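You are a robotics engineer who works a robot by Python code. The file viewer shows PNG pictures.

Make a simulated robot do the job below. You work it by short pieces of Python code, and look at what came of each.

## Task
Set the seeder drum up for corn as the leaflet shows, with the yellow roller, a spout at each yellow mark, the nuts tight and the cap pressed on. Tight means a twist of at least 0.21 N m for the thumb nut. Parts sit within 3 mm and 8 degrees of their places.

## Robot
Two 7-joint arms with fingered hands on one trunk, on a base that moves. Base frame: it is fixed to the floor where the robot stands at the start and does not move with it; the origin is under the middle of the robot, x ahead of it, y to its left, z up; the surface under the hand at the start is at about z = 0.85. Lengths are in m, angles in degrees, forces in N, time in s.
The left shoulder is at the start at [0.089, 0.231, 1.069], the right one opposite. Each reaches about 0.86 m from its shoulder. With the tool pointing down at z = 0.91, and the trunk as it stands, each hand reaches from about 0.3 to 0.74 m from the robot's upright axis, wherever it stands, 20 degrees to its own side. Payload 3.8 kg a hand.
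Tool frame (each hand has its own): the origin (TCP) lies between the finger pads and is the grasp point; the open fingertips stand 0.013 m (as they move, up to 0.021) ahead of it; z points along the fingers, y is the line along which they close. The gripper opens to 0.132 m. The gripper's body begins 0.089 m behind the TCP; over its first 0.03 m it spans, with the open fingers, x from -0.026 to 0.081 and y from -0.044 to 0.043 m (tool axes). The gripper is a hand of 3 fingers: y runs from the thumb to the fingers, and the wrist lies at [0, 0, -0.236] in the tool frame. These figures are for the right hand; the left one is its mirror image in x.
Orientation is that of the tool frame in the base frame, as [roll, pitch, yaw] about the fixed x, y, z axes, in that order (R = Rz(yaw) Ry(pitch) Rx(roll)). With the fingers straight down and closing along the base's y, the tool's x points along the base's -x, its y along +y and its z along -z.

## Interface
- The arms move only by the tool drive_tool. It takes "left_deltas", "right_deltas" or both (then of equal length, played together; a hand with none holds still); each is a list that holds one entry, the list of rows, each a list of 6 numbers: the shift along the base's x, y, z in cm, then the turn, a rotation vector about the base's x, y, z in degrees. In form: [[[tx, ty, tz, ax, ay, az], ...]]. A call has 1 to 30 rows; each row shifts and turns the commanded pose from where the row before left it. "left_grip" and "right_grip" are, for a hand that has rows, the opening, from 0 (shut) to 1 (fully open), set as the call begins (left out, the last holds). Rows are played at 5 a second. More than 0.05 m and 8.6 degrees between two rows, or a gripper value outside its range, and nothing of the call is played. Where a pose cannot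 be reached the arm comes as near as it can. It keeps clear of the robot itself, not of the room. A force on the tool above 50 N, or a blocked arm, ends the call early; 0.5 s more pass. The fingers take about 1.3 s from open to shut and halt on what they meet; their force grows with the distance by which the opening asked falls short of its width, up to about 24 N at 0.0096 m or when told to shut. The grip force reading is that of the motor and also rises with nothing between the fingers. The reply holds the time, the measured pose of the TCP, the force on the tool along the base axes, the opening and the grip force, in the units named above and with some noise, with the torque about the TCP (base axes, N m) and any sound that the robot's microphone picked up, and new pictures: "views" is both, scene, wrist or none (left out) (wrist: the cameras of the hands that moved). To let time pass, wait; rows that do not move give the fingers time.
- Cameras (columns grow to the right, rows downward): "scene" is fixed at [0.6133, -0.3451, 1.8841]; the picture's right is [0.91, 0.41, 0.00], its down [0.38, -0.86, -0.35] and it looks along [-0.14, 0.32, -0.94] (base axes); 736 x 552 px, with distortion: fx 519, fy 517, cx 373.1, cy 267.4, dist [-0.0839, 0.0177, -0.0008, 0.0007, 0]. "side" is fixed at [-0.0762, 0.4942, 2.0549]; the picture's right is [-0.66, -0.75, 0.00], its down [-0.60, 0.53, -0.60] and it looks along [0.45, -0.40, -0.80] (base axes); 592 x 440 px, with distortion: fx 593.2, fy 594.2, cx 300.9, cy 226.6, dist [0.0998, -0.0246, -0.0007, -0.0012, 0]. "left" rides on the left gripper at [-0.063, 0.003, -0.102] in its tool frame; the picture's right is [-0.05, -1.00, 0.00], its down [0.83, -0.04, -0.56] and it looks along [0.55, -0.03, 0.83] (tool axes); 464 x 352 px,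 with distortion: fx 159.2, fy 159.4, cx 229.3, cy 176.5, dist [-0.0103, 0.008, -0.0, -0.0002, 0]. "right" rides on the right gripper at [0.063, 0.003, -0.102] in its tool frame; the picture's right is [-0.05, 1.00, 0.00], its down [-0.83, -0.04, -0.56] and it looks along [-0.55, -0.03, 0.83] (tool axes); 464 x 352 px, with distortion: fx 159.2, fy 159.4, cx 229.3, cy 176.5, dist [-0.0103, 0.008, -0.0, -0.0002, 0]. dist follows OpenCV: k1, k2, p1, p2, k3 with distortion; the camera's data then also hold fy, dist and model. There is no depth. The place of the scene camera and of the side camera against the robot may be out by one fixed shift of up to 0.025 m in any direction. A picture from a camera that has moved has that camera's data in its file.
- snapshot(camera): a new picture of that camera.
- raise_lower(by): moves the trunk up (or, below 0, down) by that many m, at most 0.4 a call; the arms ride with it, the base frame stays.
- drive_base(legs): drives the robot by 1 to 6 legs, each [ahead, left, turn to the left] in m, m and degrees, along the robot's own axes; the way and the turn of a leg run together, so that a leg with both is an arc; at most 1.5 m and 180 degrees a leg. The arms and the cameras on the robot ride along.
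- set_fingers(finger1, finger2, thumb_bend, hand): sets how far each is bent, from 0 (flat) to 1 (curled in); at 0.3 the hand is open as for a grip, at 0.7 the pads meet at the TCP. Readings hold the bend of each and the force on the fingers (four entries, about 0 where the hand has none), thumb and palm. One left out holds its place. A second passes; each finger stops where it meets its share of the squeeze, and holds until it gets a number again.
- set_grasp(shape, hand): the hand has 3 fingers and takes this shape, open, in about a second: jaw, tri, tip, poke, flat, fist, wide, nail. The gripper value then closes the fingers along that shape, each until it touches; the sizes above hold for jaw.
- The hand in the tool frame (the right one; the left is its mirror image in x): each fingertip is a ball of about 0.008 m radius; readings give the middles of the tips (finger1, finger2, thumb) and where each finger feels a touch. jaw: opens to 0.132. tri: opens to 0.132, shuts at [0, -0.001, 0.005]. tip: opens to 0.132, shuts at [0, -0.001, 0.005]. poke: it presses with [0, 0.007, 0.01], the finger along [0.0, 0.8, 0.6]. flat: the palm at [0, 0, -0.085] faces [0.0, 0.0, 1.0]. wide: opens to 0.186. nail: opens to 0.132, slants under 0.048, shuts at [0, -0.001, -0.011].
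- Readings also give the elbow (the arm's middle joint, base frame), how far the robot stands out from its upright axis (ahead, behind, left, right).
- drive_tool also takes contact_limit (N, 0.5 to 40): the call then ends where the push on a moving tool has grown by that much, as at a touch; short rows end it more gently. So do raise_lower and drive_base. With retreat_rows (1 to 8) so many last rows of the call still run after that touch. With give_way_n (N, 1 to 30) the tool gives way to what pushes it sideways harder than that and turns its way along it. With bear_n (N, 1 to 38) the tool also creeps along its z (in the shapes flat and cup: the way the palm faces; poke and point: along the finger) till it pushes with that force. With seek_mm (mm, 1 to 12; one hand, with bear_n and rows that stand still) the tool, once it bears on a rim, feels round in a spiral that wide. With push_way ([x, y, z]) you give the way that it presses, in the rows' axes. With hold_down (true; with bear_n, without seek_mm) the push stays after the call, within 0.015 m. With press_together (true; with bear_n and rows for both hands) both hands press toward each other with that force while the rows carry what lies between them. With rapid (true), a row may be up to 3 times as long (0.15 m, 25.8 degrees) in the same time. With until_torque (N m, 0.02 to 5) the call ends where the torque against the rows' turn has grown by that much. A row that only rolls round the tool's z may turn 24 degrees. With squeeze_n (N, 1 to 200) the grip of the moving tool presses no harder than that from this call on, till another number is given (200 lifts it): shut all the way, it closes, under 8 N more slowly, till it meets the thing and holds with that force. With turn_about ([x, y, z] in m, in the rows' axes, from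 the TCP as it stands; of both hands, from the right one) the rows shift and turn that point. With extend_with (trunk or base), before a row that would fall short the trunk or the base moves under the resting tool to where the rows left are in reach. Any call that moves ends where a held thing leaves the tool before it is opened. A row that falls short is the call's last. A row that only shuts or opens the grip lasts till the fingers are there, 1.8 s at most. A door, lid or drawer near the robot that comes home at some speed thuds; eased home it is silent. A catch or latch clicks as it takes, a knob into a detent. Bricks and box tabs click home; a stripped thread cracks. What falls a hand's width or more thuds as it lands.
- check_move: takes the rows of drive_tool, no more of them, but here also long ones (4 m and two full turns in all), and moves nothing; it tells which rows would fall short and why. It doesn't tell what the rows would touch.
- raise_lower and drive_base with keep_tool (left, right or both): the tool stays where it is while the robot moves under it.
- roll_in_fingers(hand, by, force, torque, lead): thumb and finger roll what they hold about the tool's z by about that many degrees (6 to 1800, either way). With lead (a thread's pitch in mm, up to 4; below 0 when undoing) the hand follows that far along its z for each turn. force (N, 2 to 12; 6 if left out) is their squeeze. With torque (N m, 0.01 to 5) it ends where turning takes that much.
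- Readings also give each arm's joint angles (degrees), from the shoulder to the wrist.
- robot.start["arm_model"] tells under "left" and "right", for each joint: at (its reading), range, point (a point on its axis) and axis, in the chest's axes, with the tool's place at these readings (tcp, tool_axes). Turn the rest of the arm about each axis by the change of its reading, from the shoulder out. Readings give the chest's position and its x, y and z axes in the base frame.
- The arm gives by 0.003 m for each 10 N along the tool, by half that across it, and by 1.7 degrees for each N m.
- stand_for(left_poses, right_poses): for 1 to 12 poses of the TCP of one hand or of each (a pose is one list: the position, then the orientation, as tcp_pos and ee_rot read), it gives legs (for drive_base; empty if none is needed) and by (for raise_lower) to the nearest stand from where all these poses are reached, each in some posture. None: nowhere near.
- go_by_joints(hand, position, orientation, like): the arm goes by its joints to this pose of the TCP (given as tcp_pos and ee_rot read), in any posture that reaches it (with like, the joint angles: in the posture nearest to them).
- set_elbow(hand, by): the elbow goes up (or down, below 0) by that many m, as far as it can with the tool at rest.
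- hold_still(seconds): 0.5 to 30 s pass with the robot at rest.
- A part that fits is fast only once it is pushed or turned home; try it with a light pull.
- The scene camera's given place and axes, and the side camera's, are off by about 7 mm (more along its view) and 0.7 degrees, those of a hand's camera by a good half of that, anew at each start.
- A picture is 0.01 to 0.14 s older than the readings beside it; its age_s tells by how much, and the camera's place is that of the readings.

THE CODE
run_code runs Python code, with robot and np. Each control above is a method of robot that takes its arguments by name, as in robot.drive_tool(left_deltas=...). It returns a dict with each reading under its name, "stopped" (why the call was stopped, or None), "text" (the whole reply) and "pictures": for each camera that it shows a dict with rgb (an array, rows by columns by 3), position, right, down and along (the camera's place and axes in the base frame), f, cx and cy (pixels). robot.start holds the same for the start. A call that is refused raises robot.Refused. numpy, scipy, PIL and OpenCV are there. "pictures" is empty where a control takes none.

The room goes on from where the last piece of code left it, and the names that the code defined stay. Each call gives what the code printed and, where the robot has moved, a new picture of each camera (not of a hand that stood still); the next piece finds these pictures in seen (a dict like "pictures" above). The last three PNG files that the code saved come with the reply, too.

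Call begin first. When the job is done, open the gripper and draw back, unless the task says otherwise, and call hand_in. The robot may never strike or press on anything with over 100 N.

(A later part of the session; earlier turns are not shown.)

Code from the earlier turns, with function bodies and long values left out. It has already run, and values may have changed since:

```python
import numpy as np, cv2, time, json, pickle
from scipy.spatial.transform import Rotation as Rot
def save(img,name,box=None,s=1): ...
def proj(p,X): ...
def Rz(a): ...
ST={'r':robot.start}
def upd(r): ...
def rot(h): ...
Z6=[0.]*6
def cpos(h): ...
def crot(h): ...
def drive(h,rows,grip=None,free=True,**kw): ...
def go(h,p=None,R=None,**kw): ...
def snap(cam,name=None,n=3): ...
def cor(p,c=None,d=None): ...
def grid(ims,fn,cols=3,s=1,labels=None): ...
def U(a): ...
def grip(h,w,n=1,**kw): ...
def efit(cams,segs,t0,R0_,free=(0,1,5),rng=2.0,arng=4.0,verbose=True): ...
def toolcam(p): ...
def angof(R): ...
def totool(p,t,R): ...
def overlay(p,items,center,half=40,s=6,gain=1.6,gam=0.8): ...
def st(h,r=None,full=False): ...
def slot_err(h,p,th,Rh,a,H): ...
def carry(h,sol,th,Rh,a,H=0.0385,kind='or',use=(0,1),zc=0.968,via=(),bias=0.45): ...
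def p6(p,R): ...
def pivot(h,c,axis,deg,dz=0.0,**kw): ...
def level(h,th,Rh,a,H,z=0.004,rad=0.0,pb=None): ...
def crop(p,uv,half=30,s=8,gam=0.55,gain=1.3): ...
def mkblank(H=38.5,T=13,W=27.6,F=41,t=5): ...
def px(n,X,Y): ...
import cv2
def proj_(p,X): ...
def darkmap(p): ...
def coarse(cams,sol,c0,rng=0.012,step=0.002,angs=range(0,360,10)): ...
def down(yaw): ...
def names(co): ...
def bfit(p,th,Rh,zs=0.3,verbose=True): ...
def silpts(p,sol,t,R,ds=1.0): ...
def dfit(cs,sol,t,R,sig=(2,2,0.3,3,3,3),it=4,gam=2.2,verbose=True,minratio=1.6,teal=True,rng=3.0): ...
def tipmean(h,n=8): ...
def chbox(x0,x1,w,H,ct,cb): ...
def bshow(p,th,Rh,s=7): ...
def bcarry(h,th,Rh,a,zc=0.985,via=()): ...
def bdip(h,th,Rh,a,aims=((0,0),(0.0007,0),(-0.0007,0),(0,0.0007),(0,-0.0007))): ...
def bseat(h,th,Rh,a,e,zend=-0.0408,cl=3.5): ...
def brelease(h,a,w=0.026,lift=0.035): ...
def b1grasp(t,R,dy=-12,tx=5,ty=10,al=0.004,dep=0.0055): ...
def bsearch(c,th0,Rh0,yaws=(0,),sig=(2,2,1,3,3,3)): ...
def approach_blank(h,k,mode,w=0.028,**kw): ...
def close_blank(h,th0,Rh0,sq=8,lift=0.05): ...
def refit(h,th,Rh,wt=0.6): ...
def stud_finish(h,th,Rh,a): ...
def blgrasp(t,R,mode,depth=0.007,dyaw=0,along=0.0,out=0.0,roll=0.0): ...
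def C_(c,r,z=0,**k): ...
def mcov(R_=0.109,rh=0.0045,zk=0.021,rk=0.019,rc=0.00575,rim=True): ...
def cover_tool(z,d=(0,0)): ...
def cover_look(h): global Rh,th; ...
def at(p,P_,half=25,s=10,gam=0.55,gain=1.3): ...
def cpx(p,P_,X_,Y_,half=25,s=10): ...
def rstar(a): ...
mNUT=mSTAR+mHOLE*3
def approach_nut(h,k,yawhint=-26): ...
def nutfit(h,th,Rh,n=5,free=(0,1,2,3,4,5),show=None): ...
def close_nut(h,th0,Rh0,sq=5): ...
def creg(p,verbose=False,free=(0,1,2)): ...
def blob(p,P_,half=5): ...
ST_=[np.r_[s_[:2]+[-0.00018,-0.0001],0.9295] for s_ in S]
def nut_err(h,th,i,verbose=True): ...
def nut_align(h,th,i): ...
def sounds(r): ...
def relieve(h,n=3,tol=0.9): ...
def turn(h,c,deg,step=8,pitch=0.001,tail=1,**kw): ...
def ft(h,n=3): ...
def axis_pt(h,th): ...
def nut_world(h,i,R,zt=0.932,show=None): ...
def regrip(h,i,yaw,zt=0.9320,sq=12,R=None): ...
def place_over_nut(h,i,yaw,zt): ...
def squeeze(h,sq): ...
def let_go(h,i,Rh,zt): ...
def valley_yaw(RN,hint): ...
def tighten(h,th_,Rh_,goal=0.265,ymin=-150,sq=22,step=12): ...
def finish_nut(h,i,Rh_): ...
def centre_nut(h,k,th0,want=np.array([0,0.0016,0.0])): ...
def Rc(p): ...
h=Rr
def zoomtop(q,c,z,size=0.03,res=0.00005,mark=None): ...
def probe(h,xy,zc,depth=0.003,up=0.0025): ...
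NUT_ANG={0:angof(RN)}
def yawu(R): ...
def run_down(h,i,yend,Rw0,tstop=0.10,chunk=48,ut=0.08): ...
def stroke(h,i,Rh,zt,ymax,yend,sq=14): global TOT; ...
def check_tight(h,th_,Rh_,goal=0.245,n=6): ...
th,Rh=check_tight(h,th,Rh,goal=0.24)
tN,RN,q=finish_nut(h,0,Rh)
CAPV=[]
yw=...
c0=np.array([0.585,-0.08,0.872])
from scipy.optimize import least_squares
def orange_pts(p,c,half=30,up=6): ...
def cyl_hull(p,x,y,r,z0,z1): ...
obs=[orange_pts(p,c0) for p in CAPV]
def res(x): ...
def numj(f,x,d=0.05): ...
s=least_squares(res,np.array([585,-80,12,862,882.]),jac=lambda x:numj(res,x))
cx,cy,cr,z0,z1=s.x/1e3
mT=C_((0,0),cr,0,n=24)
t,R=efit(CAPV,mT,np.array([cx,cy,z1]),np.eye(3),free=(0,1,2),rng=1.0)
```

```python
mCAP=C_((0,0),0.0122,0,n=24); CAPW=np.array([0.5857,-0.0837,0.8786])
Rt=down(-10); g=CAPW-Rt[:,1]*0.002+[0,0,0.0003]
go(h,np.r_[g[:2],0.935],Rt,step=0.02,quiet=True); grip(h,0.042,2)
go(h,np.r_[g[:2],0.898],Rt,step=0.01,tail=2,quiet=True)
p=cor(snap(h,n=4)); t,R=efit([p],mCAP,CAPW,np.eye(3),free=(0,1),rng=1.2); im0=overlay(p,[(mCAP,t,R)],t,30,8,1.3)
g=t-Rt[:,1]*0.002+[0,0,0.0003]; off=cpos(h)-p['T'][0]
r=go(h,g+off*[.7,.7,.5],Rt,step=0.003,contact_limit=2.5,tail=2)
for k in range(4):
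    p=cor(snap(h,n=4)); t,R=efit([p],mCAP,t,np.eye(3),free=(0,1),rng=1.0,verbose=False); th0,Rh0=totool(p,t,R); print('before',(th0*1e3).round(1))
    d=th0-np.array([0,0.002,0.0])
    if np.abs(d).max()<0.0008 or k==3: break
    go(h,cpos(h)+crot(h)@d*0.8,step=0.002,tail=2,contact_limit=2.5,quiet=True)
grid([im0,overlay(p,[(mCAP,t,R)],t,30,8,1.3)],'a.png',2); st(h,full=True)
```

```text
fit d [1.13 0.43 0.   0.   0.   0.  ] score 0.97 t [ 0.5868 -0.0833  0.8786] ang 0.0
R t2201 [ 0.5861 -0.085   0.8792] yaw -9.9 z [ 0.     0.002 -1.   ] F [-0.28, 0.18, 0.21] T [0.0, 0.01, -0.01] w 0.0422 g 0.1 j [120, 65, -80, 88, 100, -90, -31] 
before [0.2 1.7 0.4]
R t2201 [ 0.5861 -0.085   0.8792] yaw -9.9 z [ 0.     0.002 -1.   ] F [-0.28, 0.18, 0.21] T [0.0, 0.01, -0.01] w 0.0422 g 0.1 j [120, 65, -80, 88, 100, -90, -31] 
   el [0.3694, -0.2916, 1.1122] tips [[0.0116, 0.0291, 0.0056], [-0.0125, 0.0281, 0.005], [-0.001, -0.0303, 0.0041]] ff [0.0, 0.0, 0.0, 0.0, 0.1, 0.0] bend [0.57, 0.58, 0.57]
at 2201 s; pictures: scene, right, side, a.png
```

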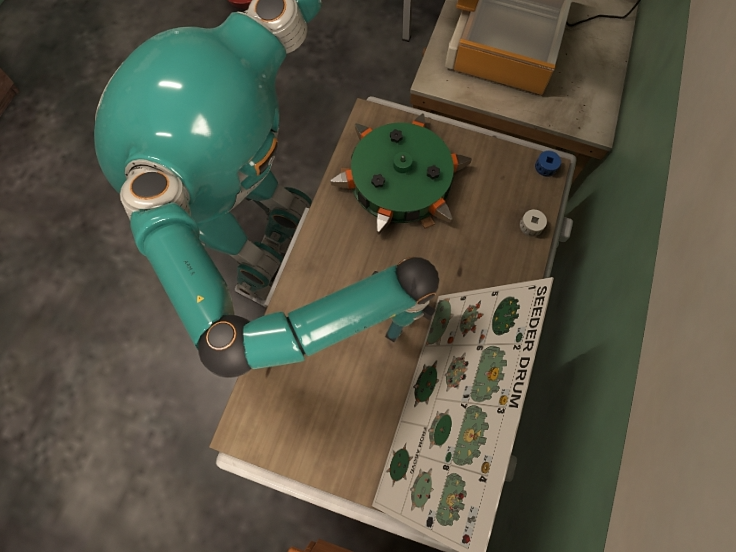

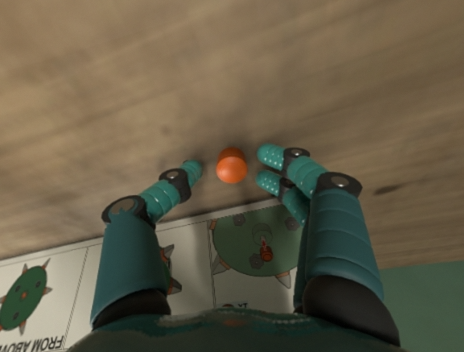

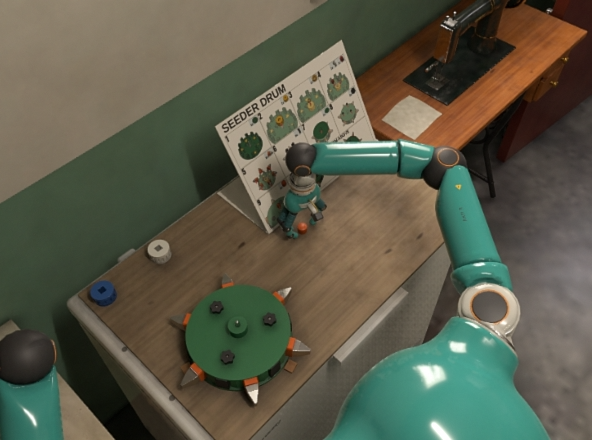

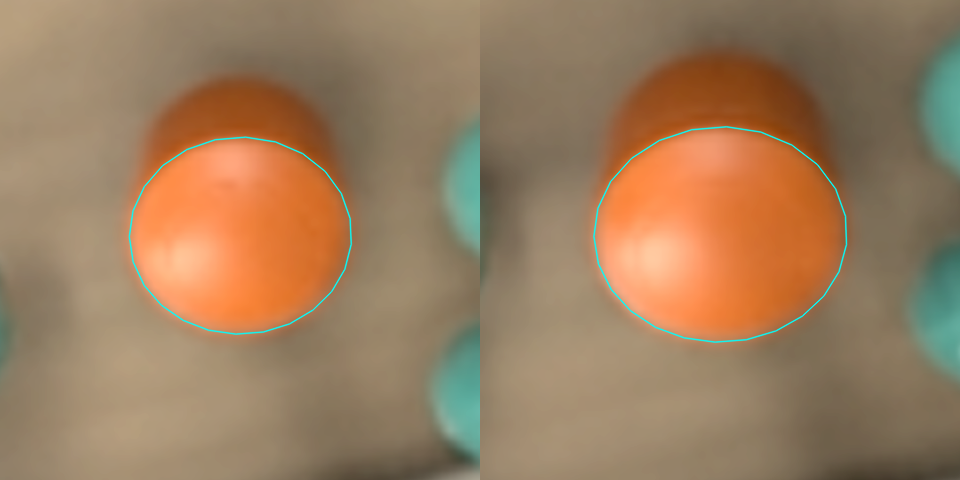

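```python
mCT=C_((0,0),0.0122,0,n=24)+C_((0,0),0.0122,0.0166,a0=-70,a1=70,n=10)
def capfit(h,th,Rh,free=(0,1,3,4),n=5):
    c=toolcam(snap(h,n=n)); t_,R_=efit([c],mCT,th,Rh,free=free,rng=0.8,arng=2.5,verbose=False)
    print('cap',(t_*1e3).round(2),'tilt',Rot.from_matrix(R_).as_euler('xyz',degrees=True).round(1),'bottom',((t_+R_@[0,0,0.0166])*1e3).round(2))
    return t_,R_,overlay(c,[(mCT,t_,R_)],t_,32,8,1.3)
tc,Rcap,i0=capfit(h,th0,np.eye(3))
grip(h,0.031); grip(h,0,squeeze_n=3); drive(h,[Z6]*2); grip(h,0,squeeze_n=6); drive(h,[Z6]*2); st(h,full=True)
tc,Rcap,i1=capfit(h,tc,Rcap)
go(h,cpos(h)+[0,0,0.008],step=0.004,quiet=True); go(h,cpos(h)+[-0.01,0,0.012],step=0.008,tail=3,quiet=True); st(h,full=True)
tc,Rcap,i2=capfit(h,tc,Rcap); upd(robot.hold_still(seconds=2)); tc,Rcap,i3=capfit(h,tc,Rcap); st(h,full=True)
grid([i0,i1,i3],'a.png',3)
```

```text
cap [0.2  1.75 0.42] tilt [0.2 0.1 0. ] bottom [ 0.22  1.71 17.02]
R t2205 [ 0.5861 -0.0851  0.8794] yaw -9.9 z [ 0.     0.002 -1.   ] F [0.11, -0.06, 0.15] T [-0.07, -0.02, 0.0] w 0.0157 g 5.5 j [120, 65, -80, 88, 100, -90, -31] 
   el [0.3728, -0.2891, 1.1115] tips [[0.0122, 0.0167, 0.0068], [-0.012, 0.0159, 0.0049], [-0.0002, -0.0158, 0.0046]] ff [3.5, 1.8, 0.0, 0.0, 5.4, 0.0] bend [0.64, 0.65, 0.66]
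   >> right_touch: [[0.0084, 0.0121, 0.0049], [-0.0067, 0.0111, 0.0048], [0.0008, -0.0087, 0.0032]]
cap [0.36 2.87 0.42] tilt [ 1.4 -0.3 -0. ] bottom [ 0.26  2.46 17.02]
R t2207 [ 0.5759 -0.0842  0.8983] yaw -9.9 z [ 0.002  0.001 -1.   ] F [-0.17, 0.0, -0.17] T [0.01, -0.01, 0.01] w 0.0157 g 5.9 j [121, 67, -80, 90, 102, -91, -29] 
   el [0.3623, -0.2984, 1.1245] tips [[0.0122, 0.0167, 0.0068], [-0.012, 0.0159, 0.0049], [-0.0002, -0.0158, 0.0046]] ff [3.5, 1.9, 0.0, 0.0, 5.3, 0.0] bend [0.64, 0.65, 0.66]
   >> right_touch: [[0.0083, 0.0121, 0.0054], [-0.0072, 0.0103, 0.0052], [0.0012, -0.0089, 0.0034]]
cap [0.3  2.91 0.42] tilt [1.3 0.  0. ] bottom [ 0.31  2.54 17.02]
cap [0.28 2.9  0.42] tilt [1.2 0.1 0. ] bottom [ 0.31  2.54 17.02]
R t2209 [ 0.5759 -0.0842  0.8982] yaw -9.9 z [ 0.     0.002 -1.   ] F [-0.01, -0.08, -0.19] T [0.04, 0.02, -0.02] w 0.0157 g 5.8 j [121, 67, -80, 90, 102, -91, -29] 
   el [0.367, -0.296, 1.1223] tips [[0.0122, 0.0167, 0.0068], [-0.012, 0.0159, 0.0049], [-0.0002, -0.0158, 0.0046]] ff [3.5, 2.0, 0.1, 0.1, 5.3, 0.0] bend [0.64, 0.65, 0.66]
   >> right_touch: [[0.0074, 0.0121, 0.0057], [-0.0072, 0.0112, 0.0055], [0.0006, -0.0086, 0.0039]]
at 2209 s; pictures: scene, right, side, a.png
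```

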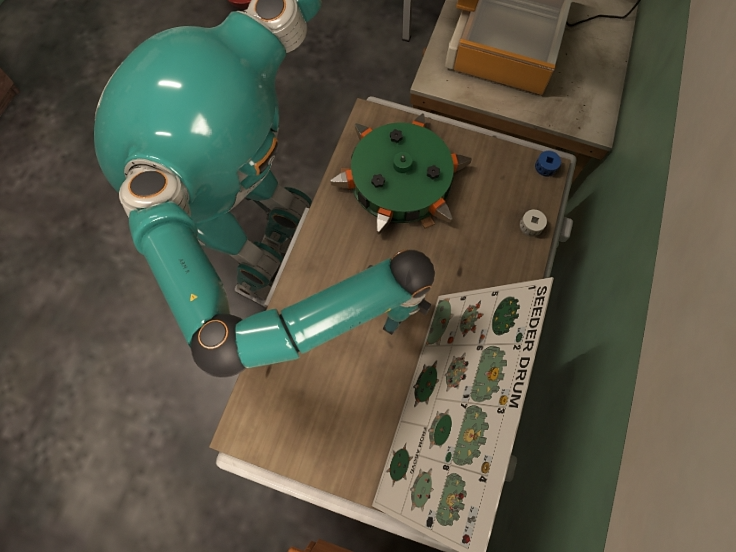

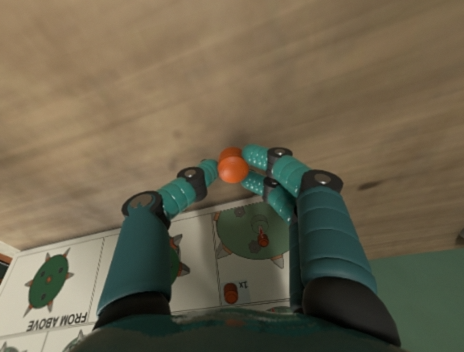

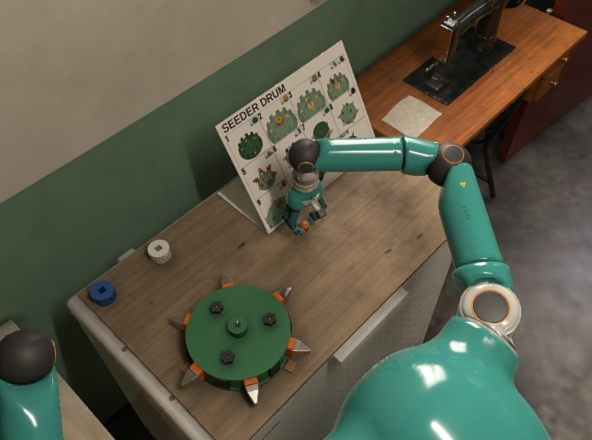

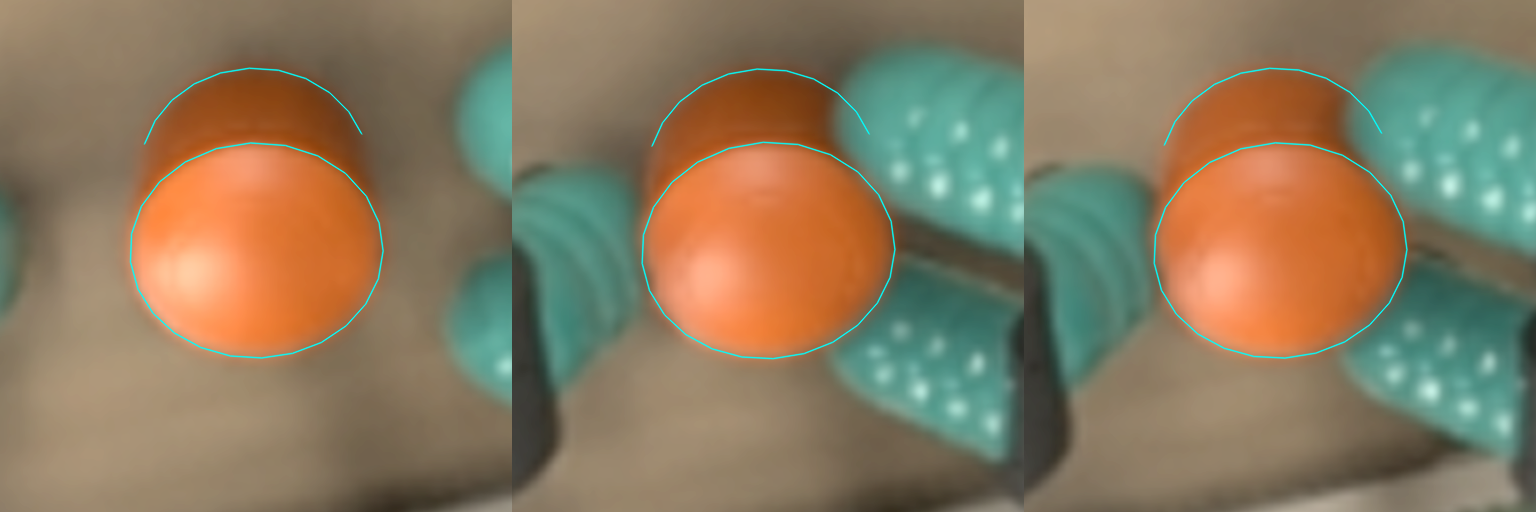

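```python
SH=np.array([0.4527,0.2133,0.950])
go(h,np.array([0.555,-0.06,0.96]),step=0.015,quiet=True)
go(h,np.array([0.52,0.06,1.0]),step=0.02,quiet=True)
Rt=down(-10); tgt=SH-Rt[:,0]*0.063; tgt[2]=0.99
go(h,tgt,Rt,step=0.02,tail=3,quiet=True); st(h)
q=creg(snap(h,n=5),verbose=True); print(q['position'])
grid([zoomtop(q,SH,0.95),zoomtop(q,SH,0.935,size=0.06,res=0.0001)],'a.png',2)
mK=C_((0,0),0.020,0,n=24); tK,_=efit([q],mK,np.r_[SH[:2],0.935],np.eye(3),free=(0,1),rng=0.8)
tc,Rcap,i3=capfit(h,tc,Rcap)
```

```text
R t2215 [0.5144 0.2026 0.9891] yaw -9.9 z [ 0.002 -0.    -1.   ] F [0.33, 0.1, -0.3] T [0.03, -0.01, 0.0] w 0.0167 g 5.8 j [140, 28, -77, 69, 110, -98, -7] 
fit d [ 1.56 -0.1   0.68  0.    0.    0.  ] score 0.56 t [0.4546 0.2137 0.9157] ang 4.7
[0.4491 0.2175 1.0926]
fit d [0.3  0.35 0.   0.   0.   0.  ] score 0.81 t [0.453  0.2137 0.935 ] ang 0.0
cap [-0.02  2.57  0.41] tilt [ 3.4 -0.7 -0. ] bottom [-0.21  1.58 16.98]
at 2215 s; pictures: scene, right, side, a.png
```

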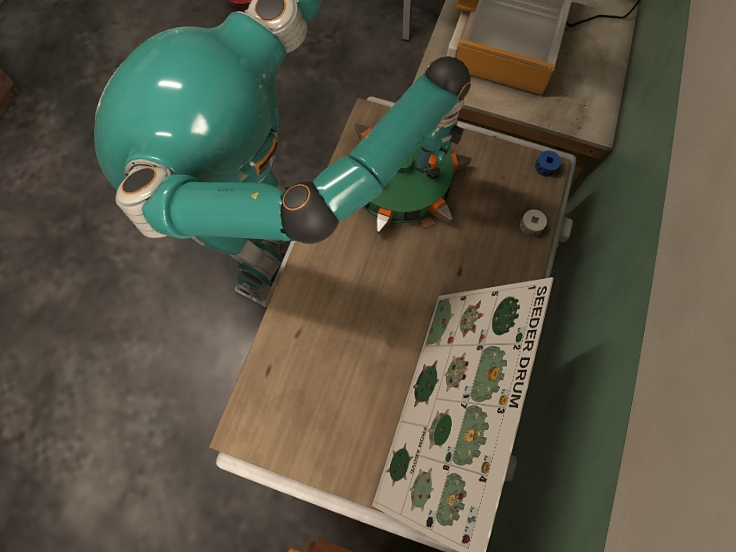

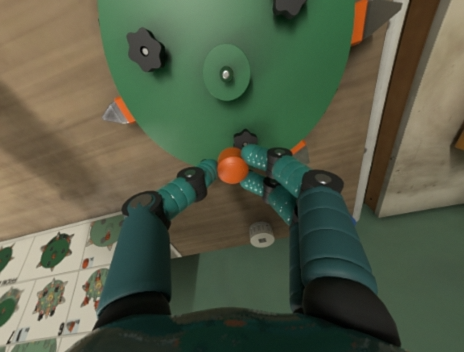

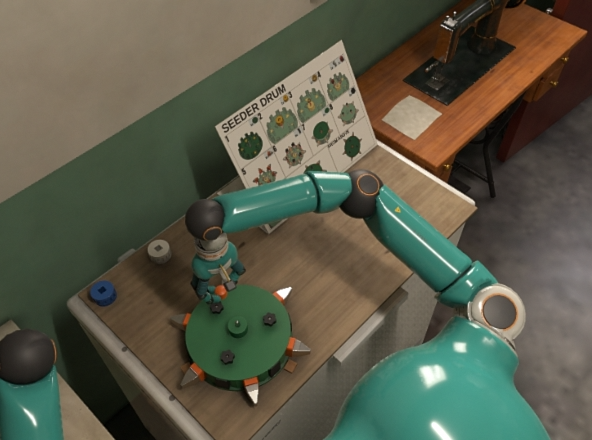

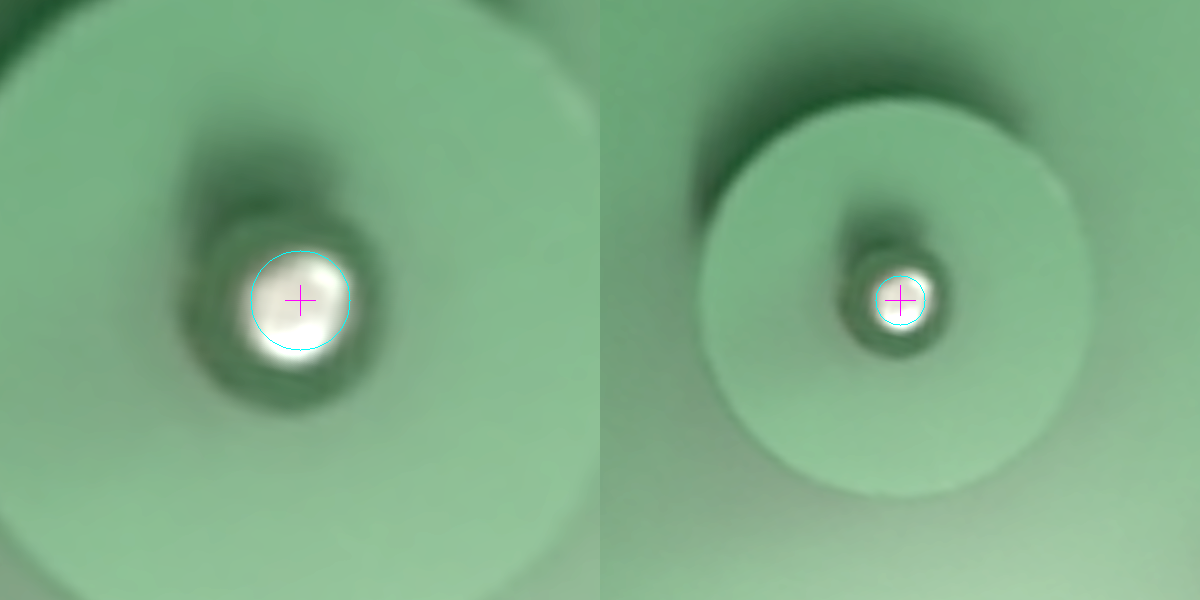

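```python
SH=np.array([0.4523,0.2136,0.950])
def cap_err(h,tc,Rcap):
    q=creg(snap(h,n=4)); T=q['T']; nb=T[0]+T[1]@(tc+Rcap@[0,0,0.0166]); e=nb-SH; ax=T[1]@Rcap[:,2]
    print('err',(e*1e3).round(2),'reg',(q['d'][:3]*1e3).round(1),'axis tilt deg',np.degrees(ax[:2]).round(1)); return e,q
hv=SH-Rt@(tc+Rcap@[0,0,0.0166])+[0,0,0.010]
go(h,np.r_[hv[:2],0.99],Rt,step=0.015,quiet=True)
r=go(h,hv,Rt,step=0.006,tail=3,contact_limit=3)
tc,Rcap,i3=capfit(h,tc,Rcap); e,q=cap_err(h,tc,Rcap); st(h,full=True)
save(i3,'a.png')
```

```text
R t2217 [0.4522 0.2129 0.9763] yaw -10.0 z [-0.    -0.002 -1.   ] F [-0.12, 0.07, 0.06] T [-0.02, 0.05, -0.01] w 0.0157 g 6.3 j [139, 29, -76, 84, 111, -94, 6] 
cap [0.32 2.74 0.43] tilt [ 4.7 -3.  -0.2] bottom [-0.54  1.37 16.95]
err [-0.69  0.26  8.71] reg [-1.  -0.4 -0.7] axis tilt deg [ 2.1 -5.2]
R t2217 [0.4522 0.2129 0.9763] yaw -10.0 z [-0.    -0.002 -1.   ] F [-0.12, 0.07, 0.06] T [-0.02, 0.05, -0.01] w 0.0157 g 6.3 j [139, 29, -76, 84, 111, -94, 6] 
   el [0.404, -0.0828, 1.1768] tips [[0.012, 0.017, 0.0066], [-0.0123, 0.0149, 0.004], [-0.0002, -0.0158, 0.0046]] ff [3.7, 2.5, 0.0, 0.0, 5.4, 0.0] bend [0.65, 0.66, 0.66]
   >> right_touch: [[0.0086, 0.0118, 0.0055], [-0.0083, 0.0096, 0.0044], [0.0015, -0.0093, 0.0037]]
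at 2217 s; pictures: scene, right, side, a.png
```

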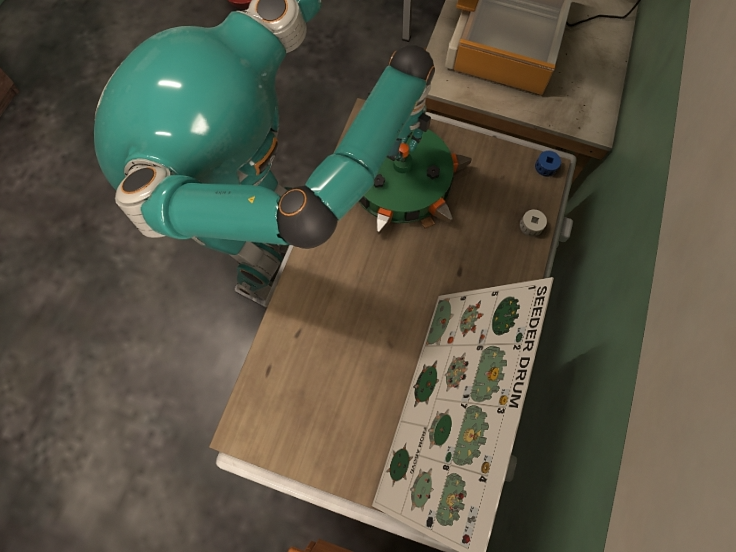

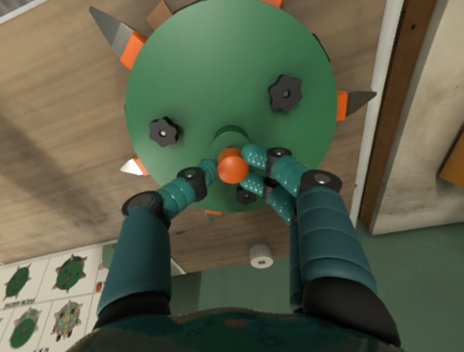

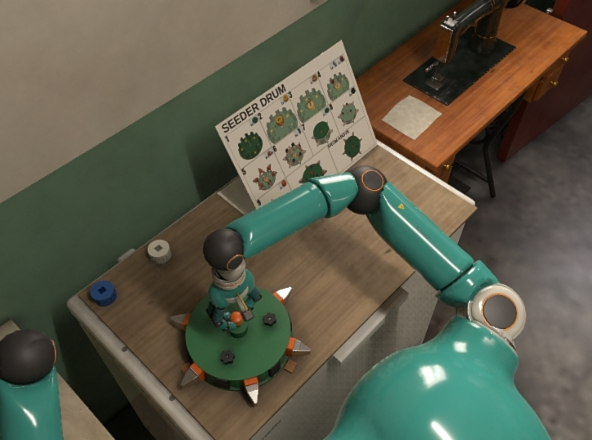

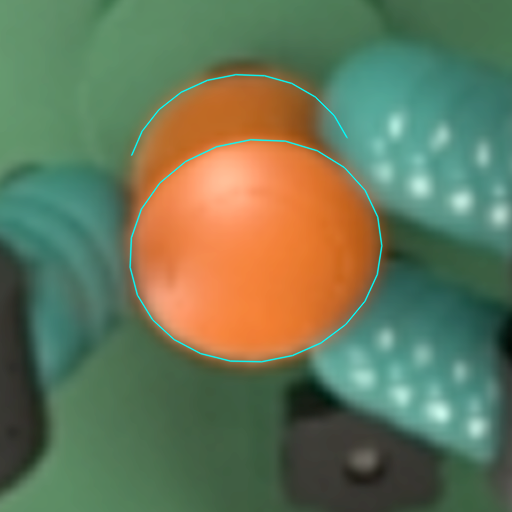

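```python
mCS=C_((0,0),0.0122,0,a0=100,a1=260,n=12)+C_((0,0),0.0122,0.0166,a0=-80,a1=40,n=10)
def capfit2(h,tc,Rcap,n=6,free=(0,1,3,4)):
    c=toolcam(snap(h,n=n)); a=c['rgb'].astype(np.float32)
    o=np.clip((a[...,0]-a[...,1])/(a.sum(2)+10)*4+0.45,0,1)
    c2=dict(c); c2['rgb']=np.uint8(np.dstack([o,o,o])*255)
    for k in list(c2):
        if k.startswith('_') or k in('grad','gx','gy','g'): c2.pop(k)
    t_,R_=efit([c,c2],mCT,tc,Rcap,free=free,rng=0.6,arng=2.0,verbose=False)
    print('cap',(t_*1e3).round(2),'tilt',Rot.from_matrix(R_).as_euler('xyz',degrees=True).round(1),'bottom',((t_+R_@[0,0,0.0166])*1e3).round(2))
    return t_,R_,np.hstack([overlay(c,[(mCT,t_,R_)],t_,28,10,1.3),overlay(c2,[(mCT,t_,R_)],t_,28,10,1.0)])
tc,Rcap,i3=capfit2(h,tc,Rcap); tc,Rcap,i3=capfit2(h,tc,Rcap); save(i3,'a.png')
```

```text
cap [0.04 3.03 0.44] tilt [ 9.3 -7.  -0.7] bottom [-1.99  0.38 16.7 ]
cap [0.03 3.   0.43] tilt [ 9.1 -7.  -0.7] bottom [-2.   0.4 16.7]
at 2217 s; pictures: a.png
```

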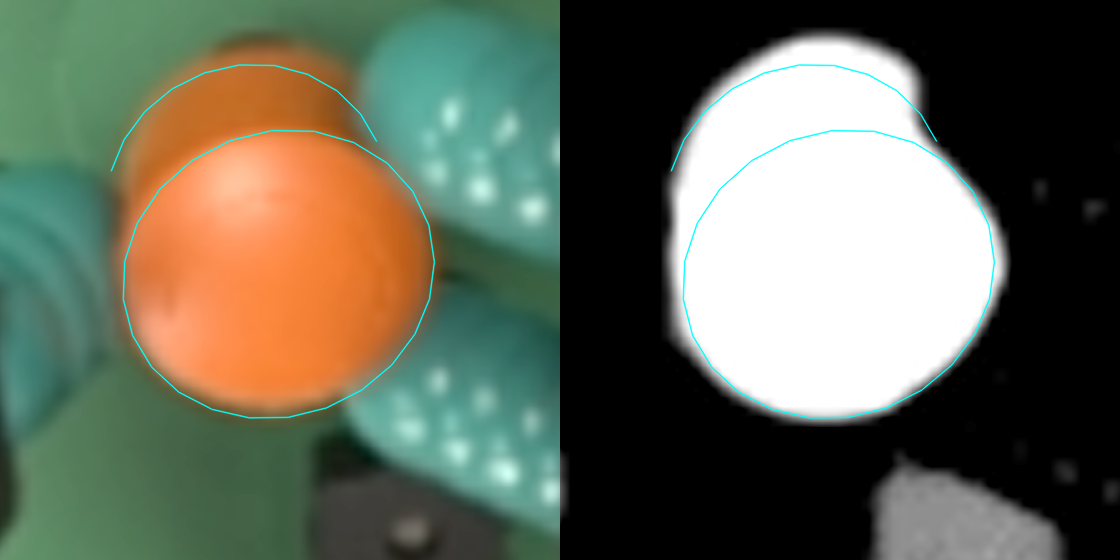

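```python
def capfit2(h,tc,Rcap,n=6,free=(0,1,3,4)):
    c=toolcam(snap(h,n=n)); a=c['rgb'].astype(np.float32)
    o=np.clip((a[...,0]-a[...,1])*1.3+90,0,255)
    c2={k:v for k,v in c.items()}; c2['rgb']=np.uint8(np.dstack([o,o,o]))
    t_,R_=efit([c],C_((0,0),0.0122,0,n=24),tc,Rcap,free=(0,1),rng=0.6,verbose=False)
    tb,_=efit([c2],C_((0,0),0.0122,0.0,a0=-85,a1=35,n=12),t_+Rcap@[0,0,0.0166],Rcap,free=(0,1),rng=0.6,verbose=False)
    tt,_=efit([c2],C_((0,0),0.0122,0.0,a0=80,a1=275,n=14),t_,Rcap,free=(0,1),rng=0.6,verbose=False)
    d=tb-t_; d/=np.linalg.norm(d); R_=Rot.from_rotvec(np.cross([0,0,1],d)).as_matrix()
    print('cap',(t_*1e3).round(2),'(chroma',(tt*1e3).round(2),') tilt',Rot.from_matrix(R_).as_euler('xyz',degrees=True).round(1),'bottom',(tb*1e3).round(2))
    return t_,R_,np.hstack([overlay(c,[(mCT,t_,R_)],t_,28,10,1.3),overlay(c2,[(mCT,t_,R_)],t_,28,10,1.0)])
tc=np.array([0.0003,0.0028,0.0004]); Rcap=Rot.from_euler('x',2.5,degrees=True).as_matrix()
tc,Rcap,i3=capfit2(h,tc,Rcap); tc,Rcap,i3=capfit2(h,tc,Rcap); save(i3,'a.png')
```

```text
cap [0.24 2.65 0.39] (chroma [-0.39  2.7   0.4 ] ) tilt [2.2 0.3 0. ] bottom [ 0.34  2.01 16.98]
cap [0.22 2.64 0.39] (chroma [-0.42  2.65  0.4 ] ) tilt [2.1 0.6 0. ] bottom [ 0.39  2.04 16.98]
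at 2217 s; pictures: a.png
```

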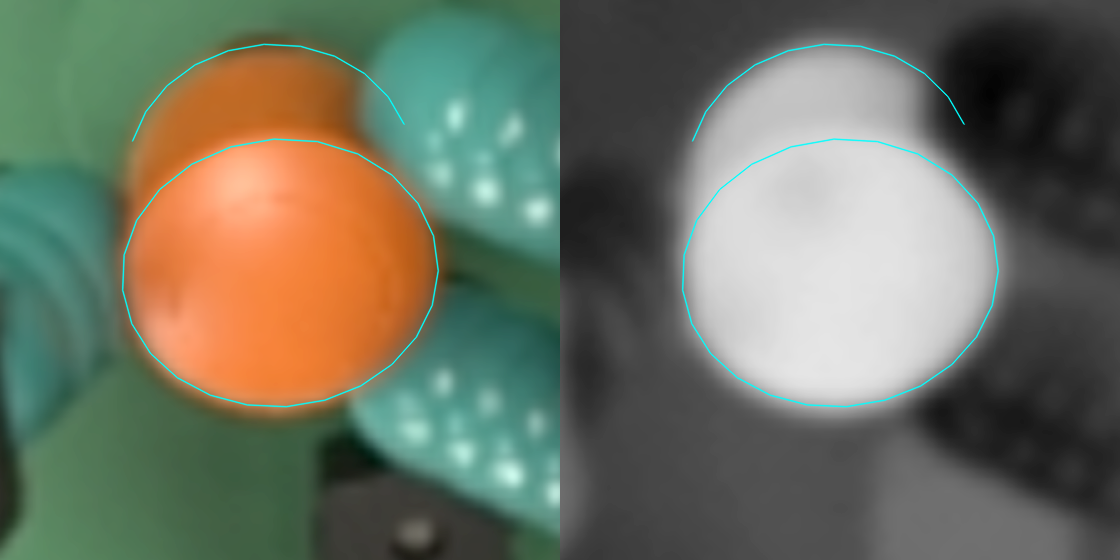

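```python
ax=crot(h)@Rcap[:,2]; Rfix=Rot.from_rotvec(0.8*np.cross(ax,[0,0,-1.])).as_matrix(); Rt=Rfix@crot(h)
b=tc+Rcap@[0,0,0.0166]; P_=cpos(h)+crot(h)@b-Rt@b
go(h,P_+[0,0,-0.003],Rt,step=0.003,tail=3,quiet=True)
for k in range(5):
    e,q=cap_err(h,tc,Rcap)
    if np.abs(e[:2]).max()<0.0005 and e[2]<0.003: break
    dz=-np.clip(e[2]-0.002,-0.001,0.003); drive(h,[[-e[0]*60,-e[1]*60,dz*100,0,0,0],Z6,Z6],free=False)
tc,Rcap,i3=capfit2(h,tc,Rcap)
for k in range(7):
    r=drive(h,[[0,0,-0.07,0,0,0]]*4+[Z6],free=False,contact_limit=2)
    F=relieve(h,2,1.0); e,q=cap_err(h,tc,Rcap); print(k,bool(r['stopped']),F.round(1),sounds(r),cpos(h).round(4))
    if r['stopped'] or F[2]>1.2 or e[2]<-0.014: break
tc,Rcap,i3=capfit2(h,tc,Rcap); save(i3,'a.png'); st(h,full=True)
```

```text
err [-1.19  1.24  6.71] reg [-0.6  0.2 -0.2] axis tilt deg [-0.2 -0.3]
err [-0.96  0.08  3.54] reg [-0.5 -0.4  0.2] axis tilt deg [-0.2 -0.2]
err [-0.49  0.49  0.87] reg [-1.  -0.4 -1.2] axis tilt deg [-0.2 -0.3]
cap [0.16 2.74 0.4 ] (chroma [-0.17  2.72  0.4 ] ) tilt [3.4 1.5 0. ] bottom [ 0.6   1.77 16.97]
err [ 0.04  0.4  -1.33] reg [-0.8 -0.2 -0.4] axis tilt deg [-1.4 -1.4]
0 False [-0.1 -0.1 -0.2] [] [0.4529 0.2109 0.9666]
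err [ 0.04 -0.06 -3.8 ] reg [-0.  -0.2 -0.3] axis tilt deg [-1.3 -1.3]
1 False [ 0.   0.3 -0.2] [] [0.4529 0.2109 0.9638]
err [ 0.27 -0.1  -6.48] reg [-0.3 -0.2 -0.4] axis tilt deg [-1.4 -1.4]
2 False [ 0.4  0.2 -0.2] [] [0.4529 0.2109 0.961 ]
err [ 0.14 -0.22 -9.01] reg [-0.3  0.2  0.2] axis tilt deg [-1.3 -1.4]
3 False [ 0.8 -0.2  0.1] [] [0.4529 0.2109 0.9582]
err [  0.39  -0.23 -11.67] reg [-0.5 -0.3 -0.3] axis tilt deg [-1.4 -1.4]
4 False [ 0.4 -0.1  0.4] [] [0.4529 0.2109 0.9554]
err [  0.49  -0.17 -14.03] reg [-0.3 -0.7  0.4] axis tilt deg [-1.4 -1.4]
5 False [0.4 0.1 0.4] [] [0.4529 0.2109 0.9526]
cap [0.05 2.39 0.38] (chroma [-0.84  2.54  0.41] ) tilt [1.8 0.9 0. ] bottom [ 0.33  1.86 16.98]
R t2231 [0.4531 0.2134 0.9524] yaw -10.1 z [ 0.012  0.028 -1.   ] F [0.42, 0.11, 0.37] T [0.01, 0.03, -0.02] w 0.0163 g 6.1 j [137, 31, -78, 88, 109, -90, 7] 
   el [0.4053, -0.0907, 1.1699] tips [[0.0124, 0.0163, 0.005], [-0.0125, 0.0152, 0.0036], [-0.0002, -0.0158, 0.0046]] ff [4.4, 2.6, 0.1, 0.0, 6.1, 0.0] bend [0.65, 0.66, 0.66]
   >> right_touch: [[0.0088, 0.0113, 0.0053], [-0.0086, 0.0101, 0.0032], [0.001, -0.0106, 0.0049]]
at 2231 s; pictures: scene, right, side, a.png
```

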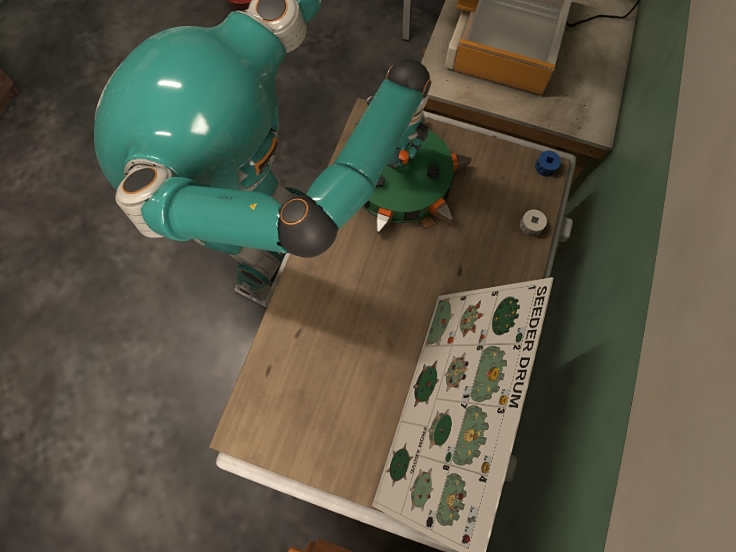

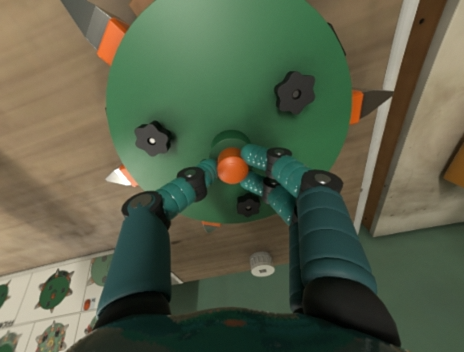

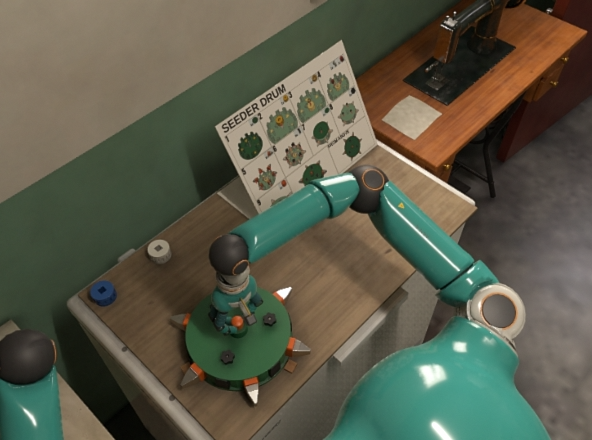

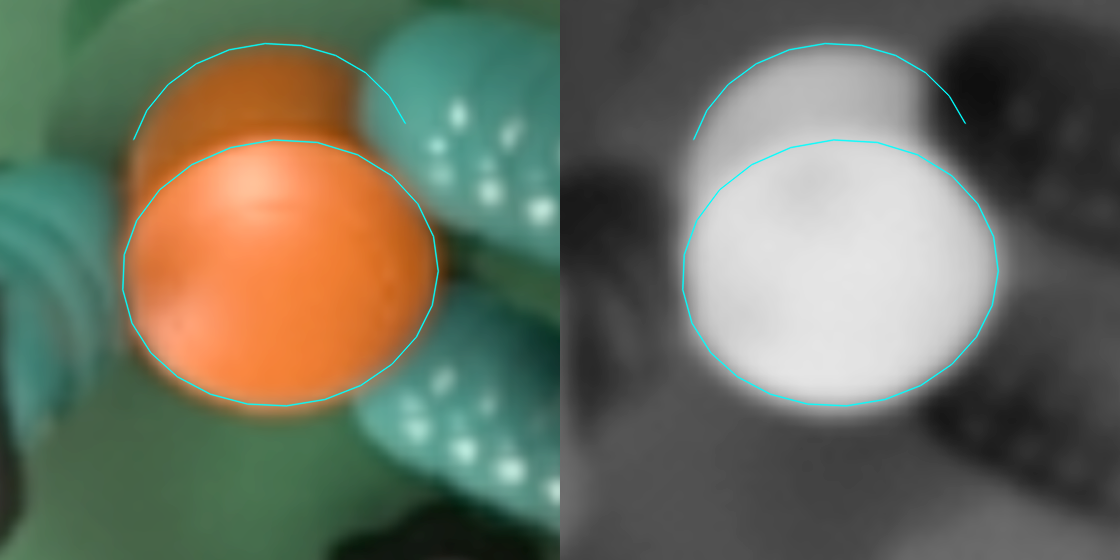

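```python
for k in range(8):
    r=drive(h,[[0,0,-0.03,0,0,0]]*2+[Z6],free=False)
    F,Tq=ft(h,2); e,q=cap_err(h,tc,Rcap); print(k,bool(r['stopped']),F.round(1),sounds(r),cpos(h).round(4))
    if r['stopped'] or F[2]>3.5 or sounds(r): break
tc2,Rcap2,i3=capfit2(h,tc,Rcap); save(i3,'a.png'); st(h,full=True)
```

```text
err [  0.37  -0.44 -14.42] reg [-0.5 -0.9  0.4] axis tilt deg [-0.5  0. ]
0 False [2.2 0.7 2.2] [] [0.4529 0.2109 0.952 ]
err [  0.41  -0.07 -14.61] reg [-0.5 -0.7  0.6] axis tilt deg [-0.5 -0.1]
1 False [ 2.2 -0.7  3. ] [] [0.4529 0.2109 0.9514]
err [  0.5   -0.19 -14.84] reg [ 0.4 -0.4  0.3] axis tilt deg [-0.5  0. ]
2 False [ 1.7 -0.4  4.2] [] [0.4529 0.2109 0.9508]
cap [-0.56  2.46  0.39] (chroma [-1.55  2.57  0.41] ) tilt [1.2 1.1 0. ] bottom [-0.25  2.12 16.99]
R t2236 [0.4514 0.2119 0.9522] yaw -9.9 z [ 0.012  0.03  -0.999] F [1.58, -0.28, 4.12] T [-0.01, 0.0, 0.0] w 0.0167 g 6.6 j [137, 31, -78, 88, 109, -90, 7] 
   el [0.4053, -0.0907, 1.1699] tips [[0.0118, 0.0155, 0.0049], [-0.0114, 0.0168, 0.0038], [-0.0002, -0.0158, 0.0046]] ff [4.7, 2.6, 0.0, 0.0, 6.2, 0.0] bend [0.65, 0.66, 0.66]
   >> right_touch: [[0.0088, 0.0108, 0.0052], [-0.0082, 0.0109, 0.0049], [0.0008, -0.0099, 0.0039]]
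at 2236 s; pictures: scene, side, a.png
```

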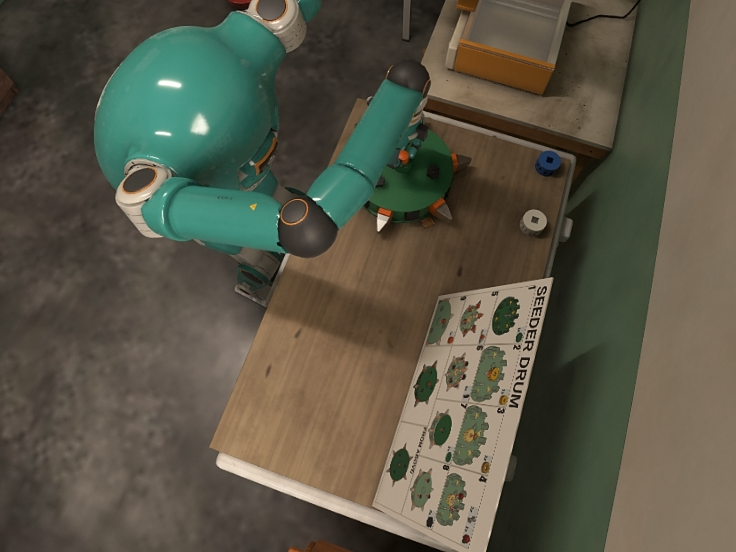

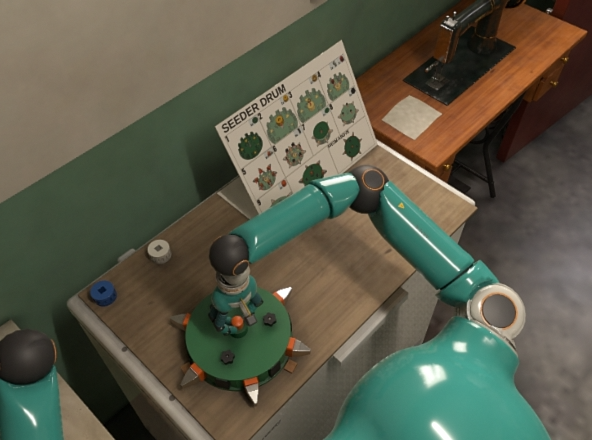

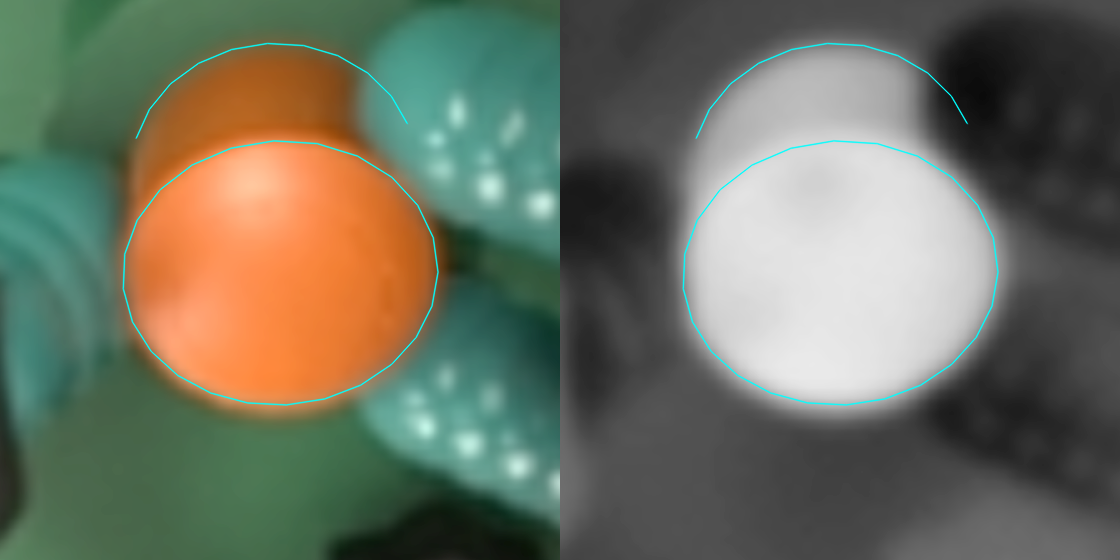

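```python
F=relieve(h,3,0.9); grip(h,0,squeeze_n=20); r=drive(h,[Z6]*3); print(sounds(r)); F=relieve(h,3,1.2); print(F.round(1))
for k in range(10):
    r=drive(h,[[0,0,-0.04,0,0,0]]*2+[Z6],free=False); s1=sounds(r)
    r2=upd(robot.hold_still(seconds=0.6)); F=np.array(r2[h+'_mean force']); s1+=sounds(r2)
    e,q=cap_err(h,tc,Rcap); print(k,bool(r['stopped']),F.round(1),s1,cpos(h).round(4),'g',ST['r'][h+'_grip_force'])
    if r['stopped'] or F[2]>16 or s1: break
    if np.hypot(*F[:2])>2.5: relieve(h,1,2.5)
tc2,Rcap2,i3=capfit2(h,tc,Rcap); save(i3,'a.png'); st(h,full=True)
```

```text
[]
[-0.5 -0.9  2.6]
err [  1.13  -0.18 -15.23] reg [-0.4  0.   1. ] axis tilt deg [-0.4  0. ]
0 False [-0.1 -0.1  4.2] [] [0.4537 0.2107 0.95  ] g 19.9
err [  1.17  -0.38 -15.48] reg [-0.4  0.   1.1] axis tilt deg [-0.4  0.2]
1 False [-0.2  0.7  5.8] [] [0.4537 0.2107 0.9492] g 19.7
err [  1.17  -0.38 -15.44] reg [-0.4  0.   1.5] axis tilt deg [-0.4  0.2]
2 False [-0.6  0.6  5.9] [] [0.4537 0.2107 0.9484] g 19.8
err [  1.24  -0.27 -15.56] reg [-0.3 -0.1  0.3] axis tilt deg [-0.4  0.3]
3 False [-0.5  0.7  8. ] [] [0.4537 0.2107 0.9476] g 20.2
err [  1.3   -0.18 -15.71] reg [-0.3 -0.2  0.3] axis tilt deg [-0.3  0.3]
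4 False [-0.1 -0.9  9.9] ['heard: snap'] [0.4537 0.2107 0.9468] g 19.6
cap [-1.18  2.98  0.42] (chroma [-1.86  3.    0.43] ) tilt [2.9 3.4 0.1] bottom [-0.2   2.13 16.99]
R t2248 [0.4538 0.2106 0.9511] yaw -10.0 z [ 0.015  0.035 -0.999] F [-0.12, -0.92, 9.91] T [0.01, 0.02, -0.02] w 0.0154 g 19.6 j [137, 31, -78, 88, 108, -90, 7] 
   el [0.408, -0.0888, 1.1671] tips [[0.0119, 0.0163, 0.0054], [-0.012, 0.0136, 0.0043], [-0.0006, -0.0153, 0.0042]] ff [12.2, 9.2, 0.1, 0.0, 20.1, 0.0] bend [0.65, 0.67, 0.66]
   >> right_touch: [[0.009, 0.0117, 0.0054], [-0.0081, 0.0097, 0.0041], [0.0012, -0.0088, 0.0039]]
at 2248 s; pictures: scene, side, a.png
```

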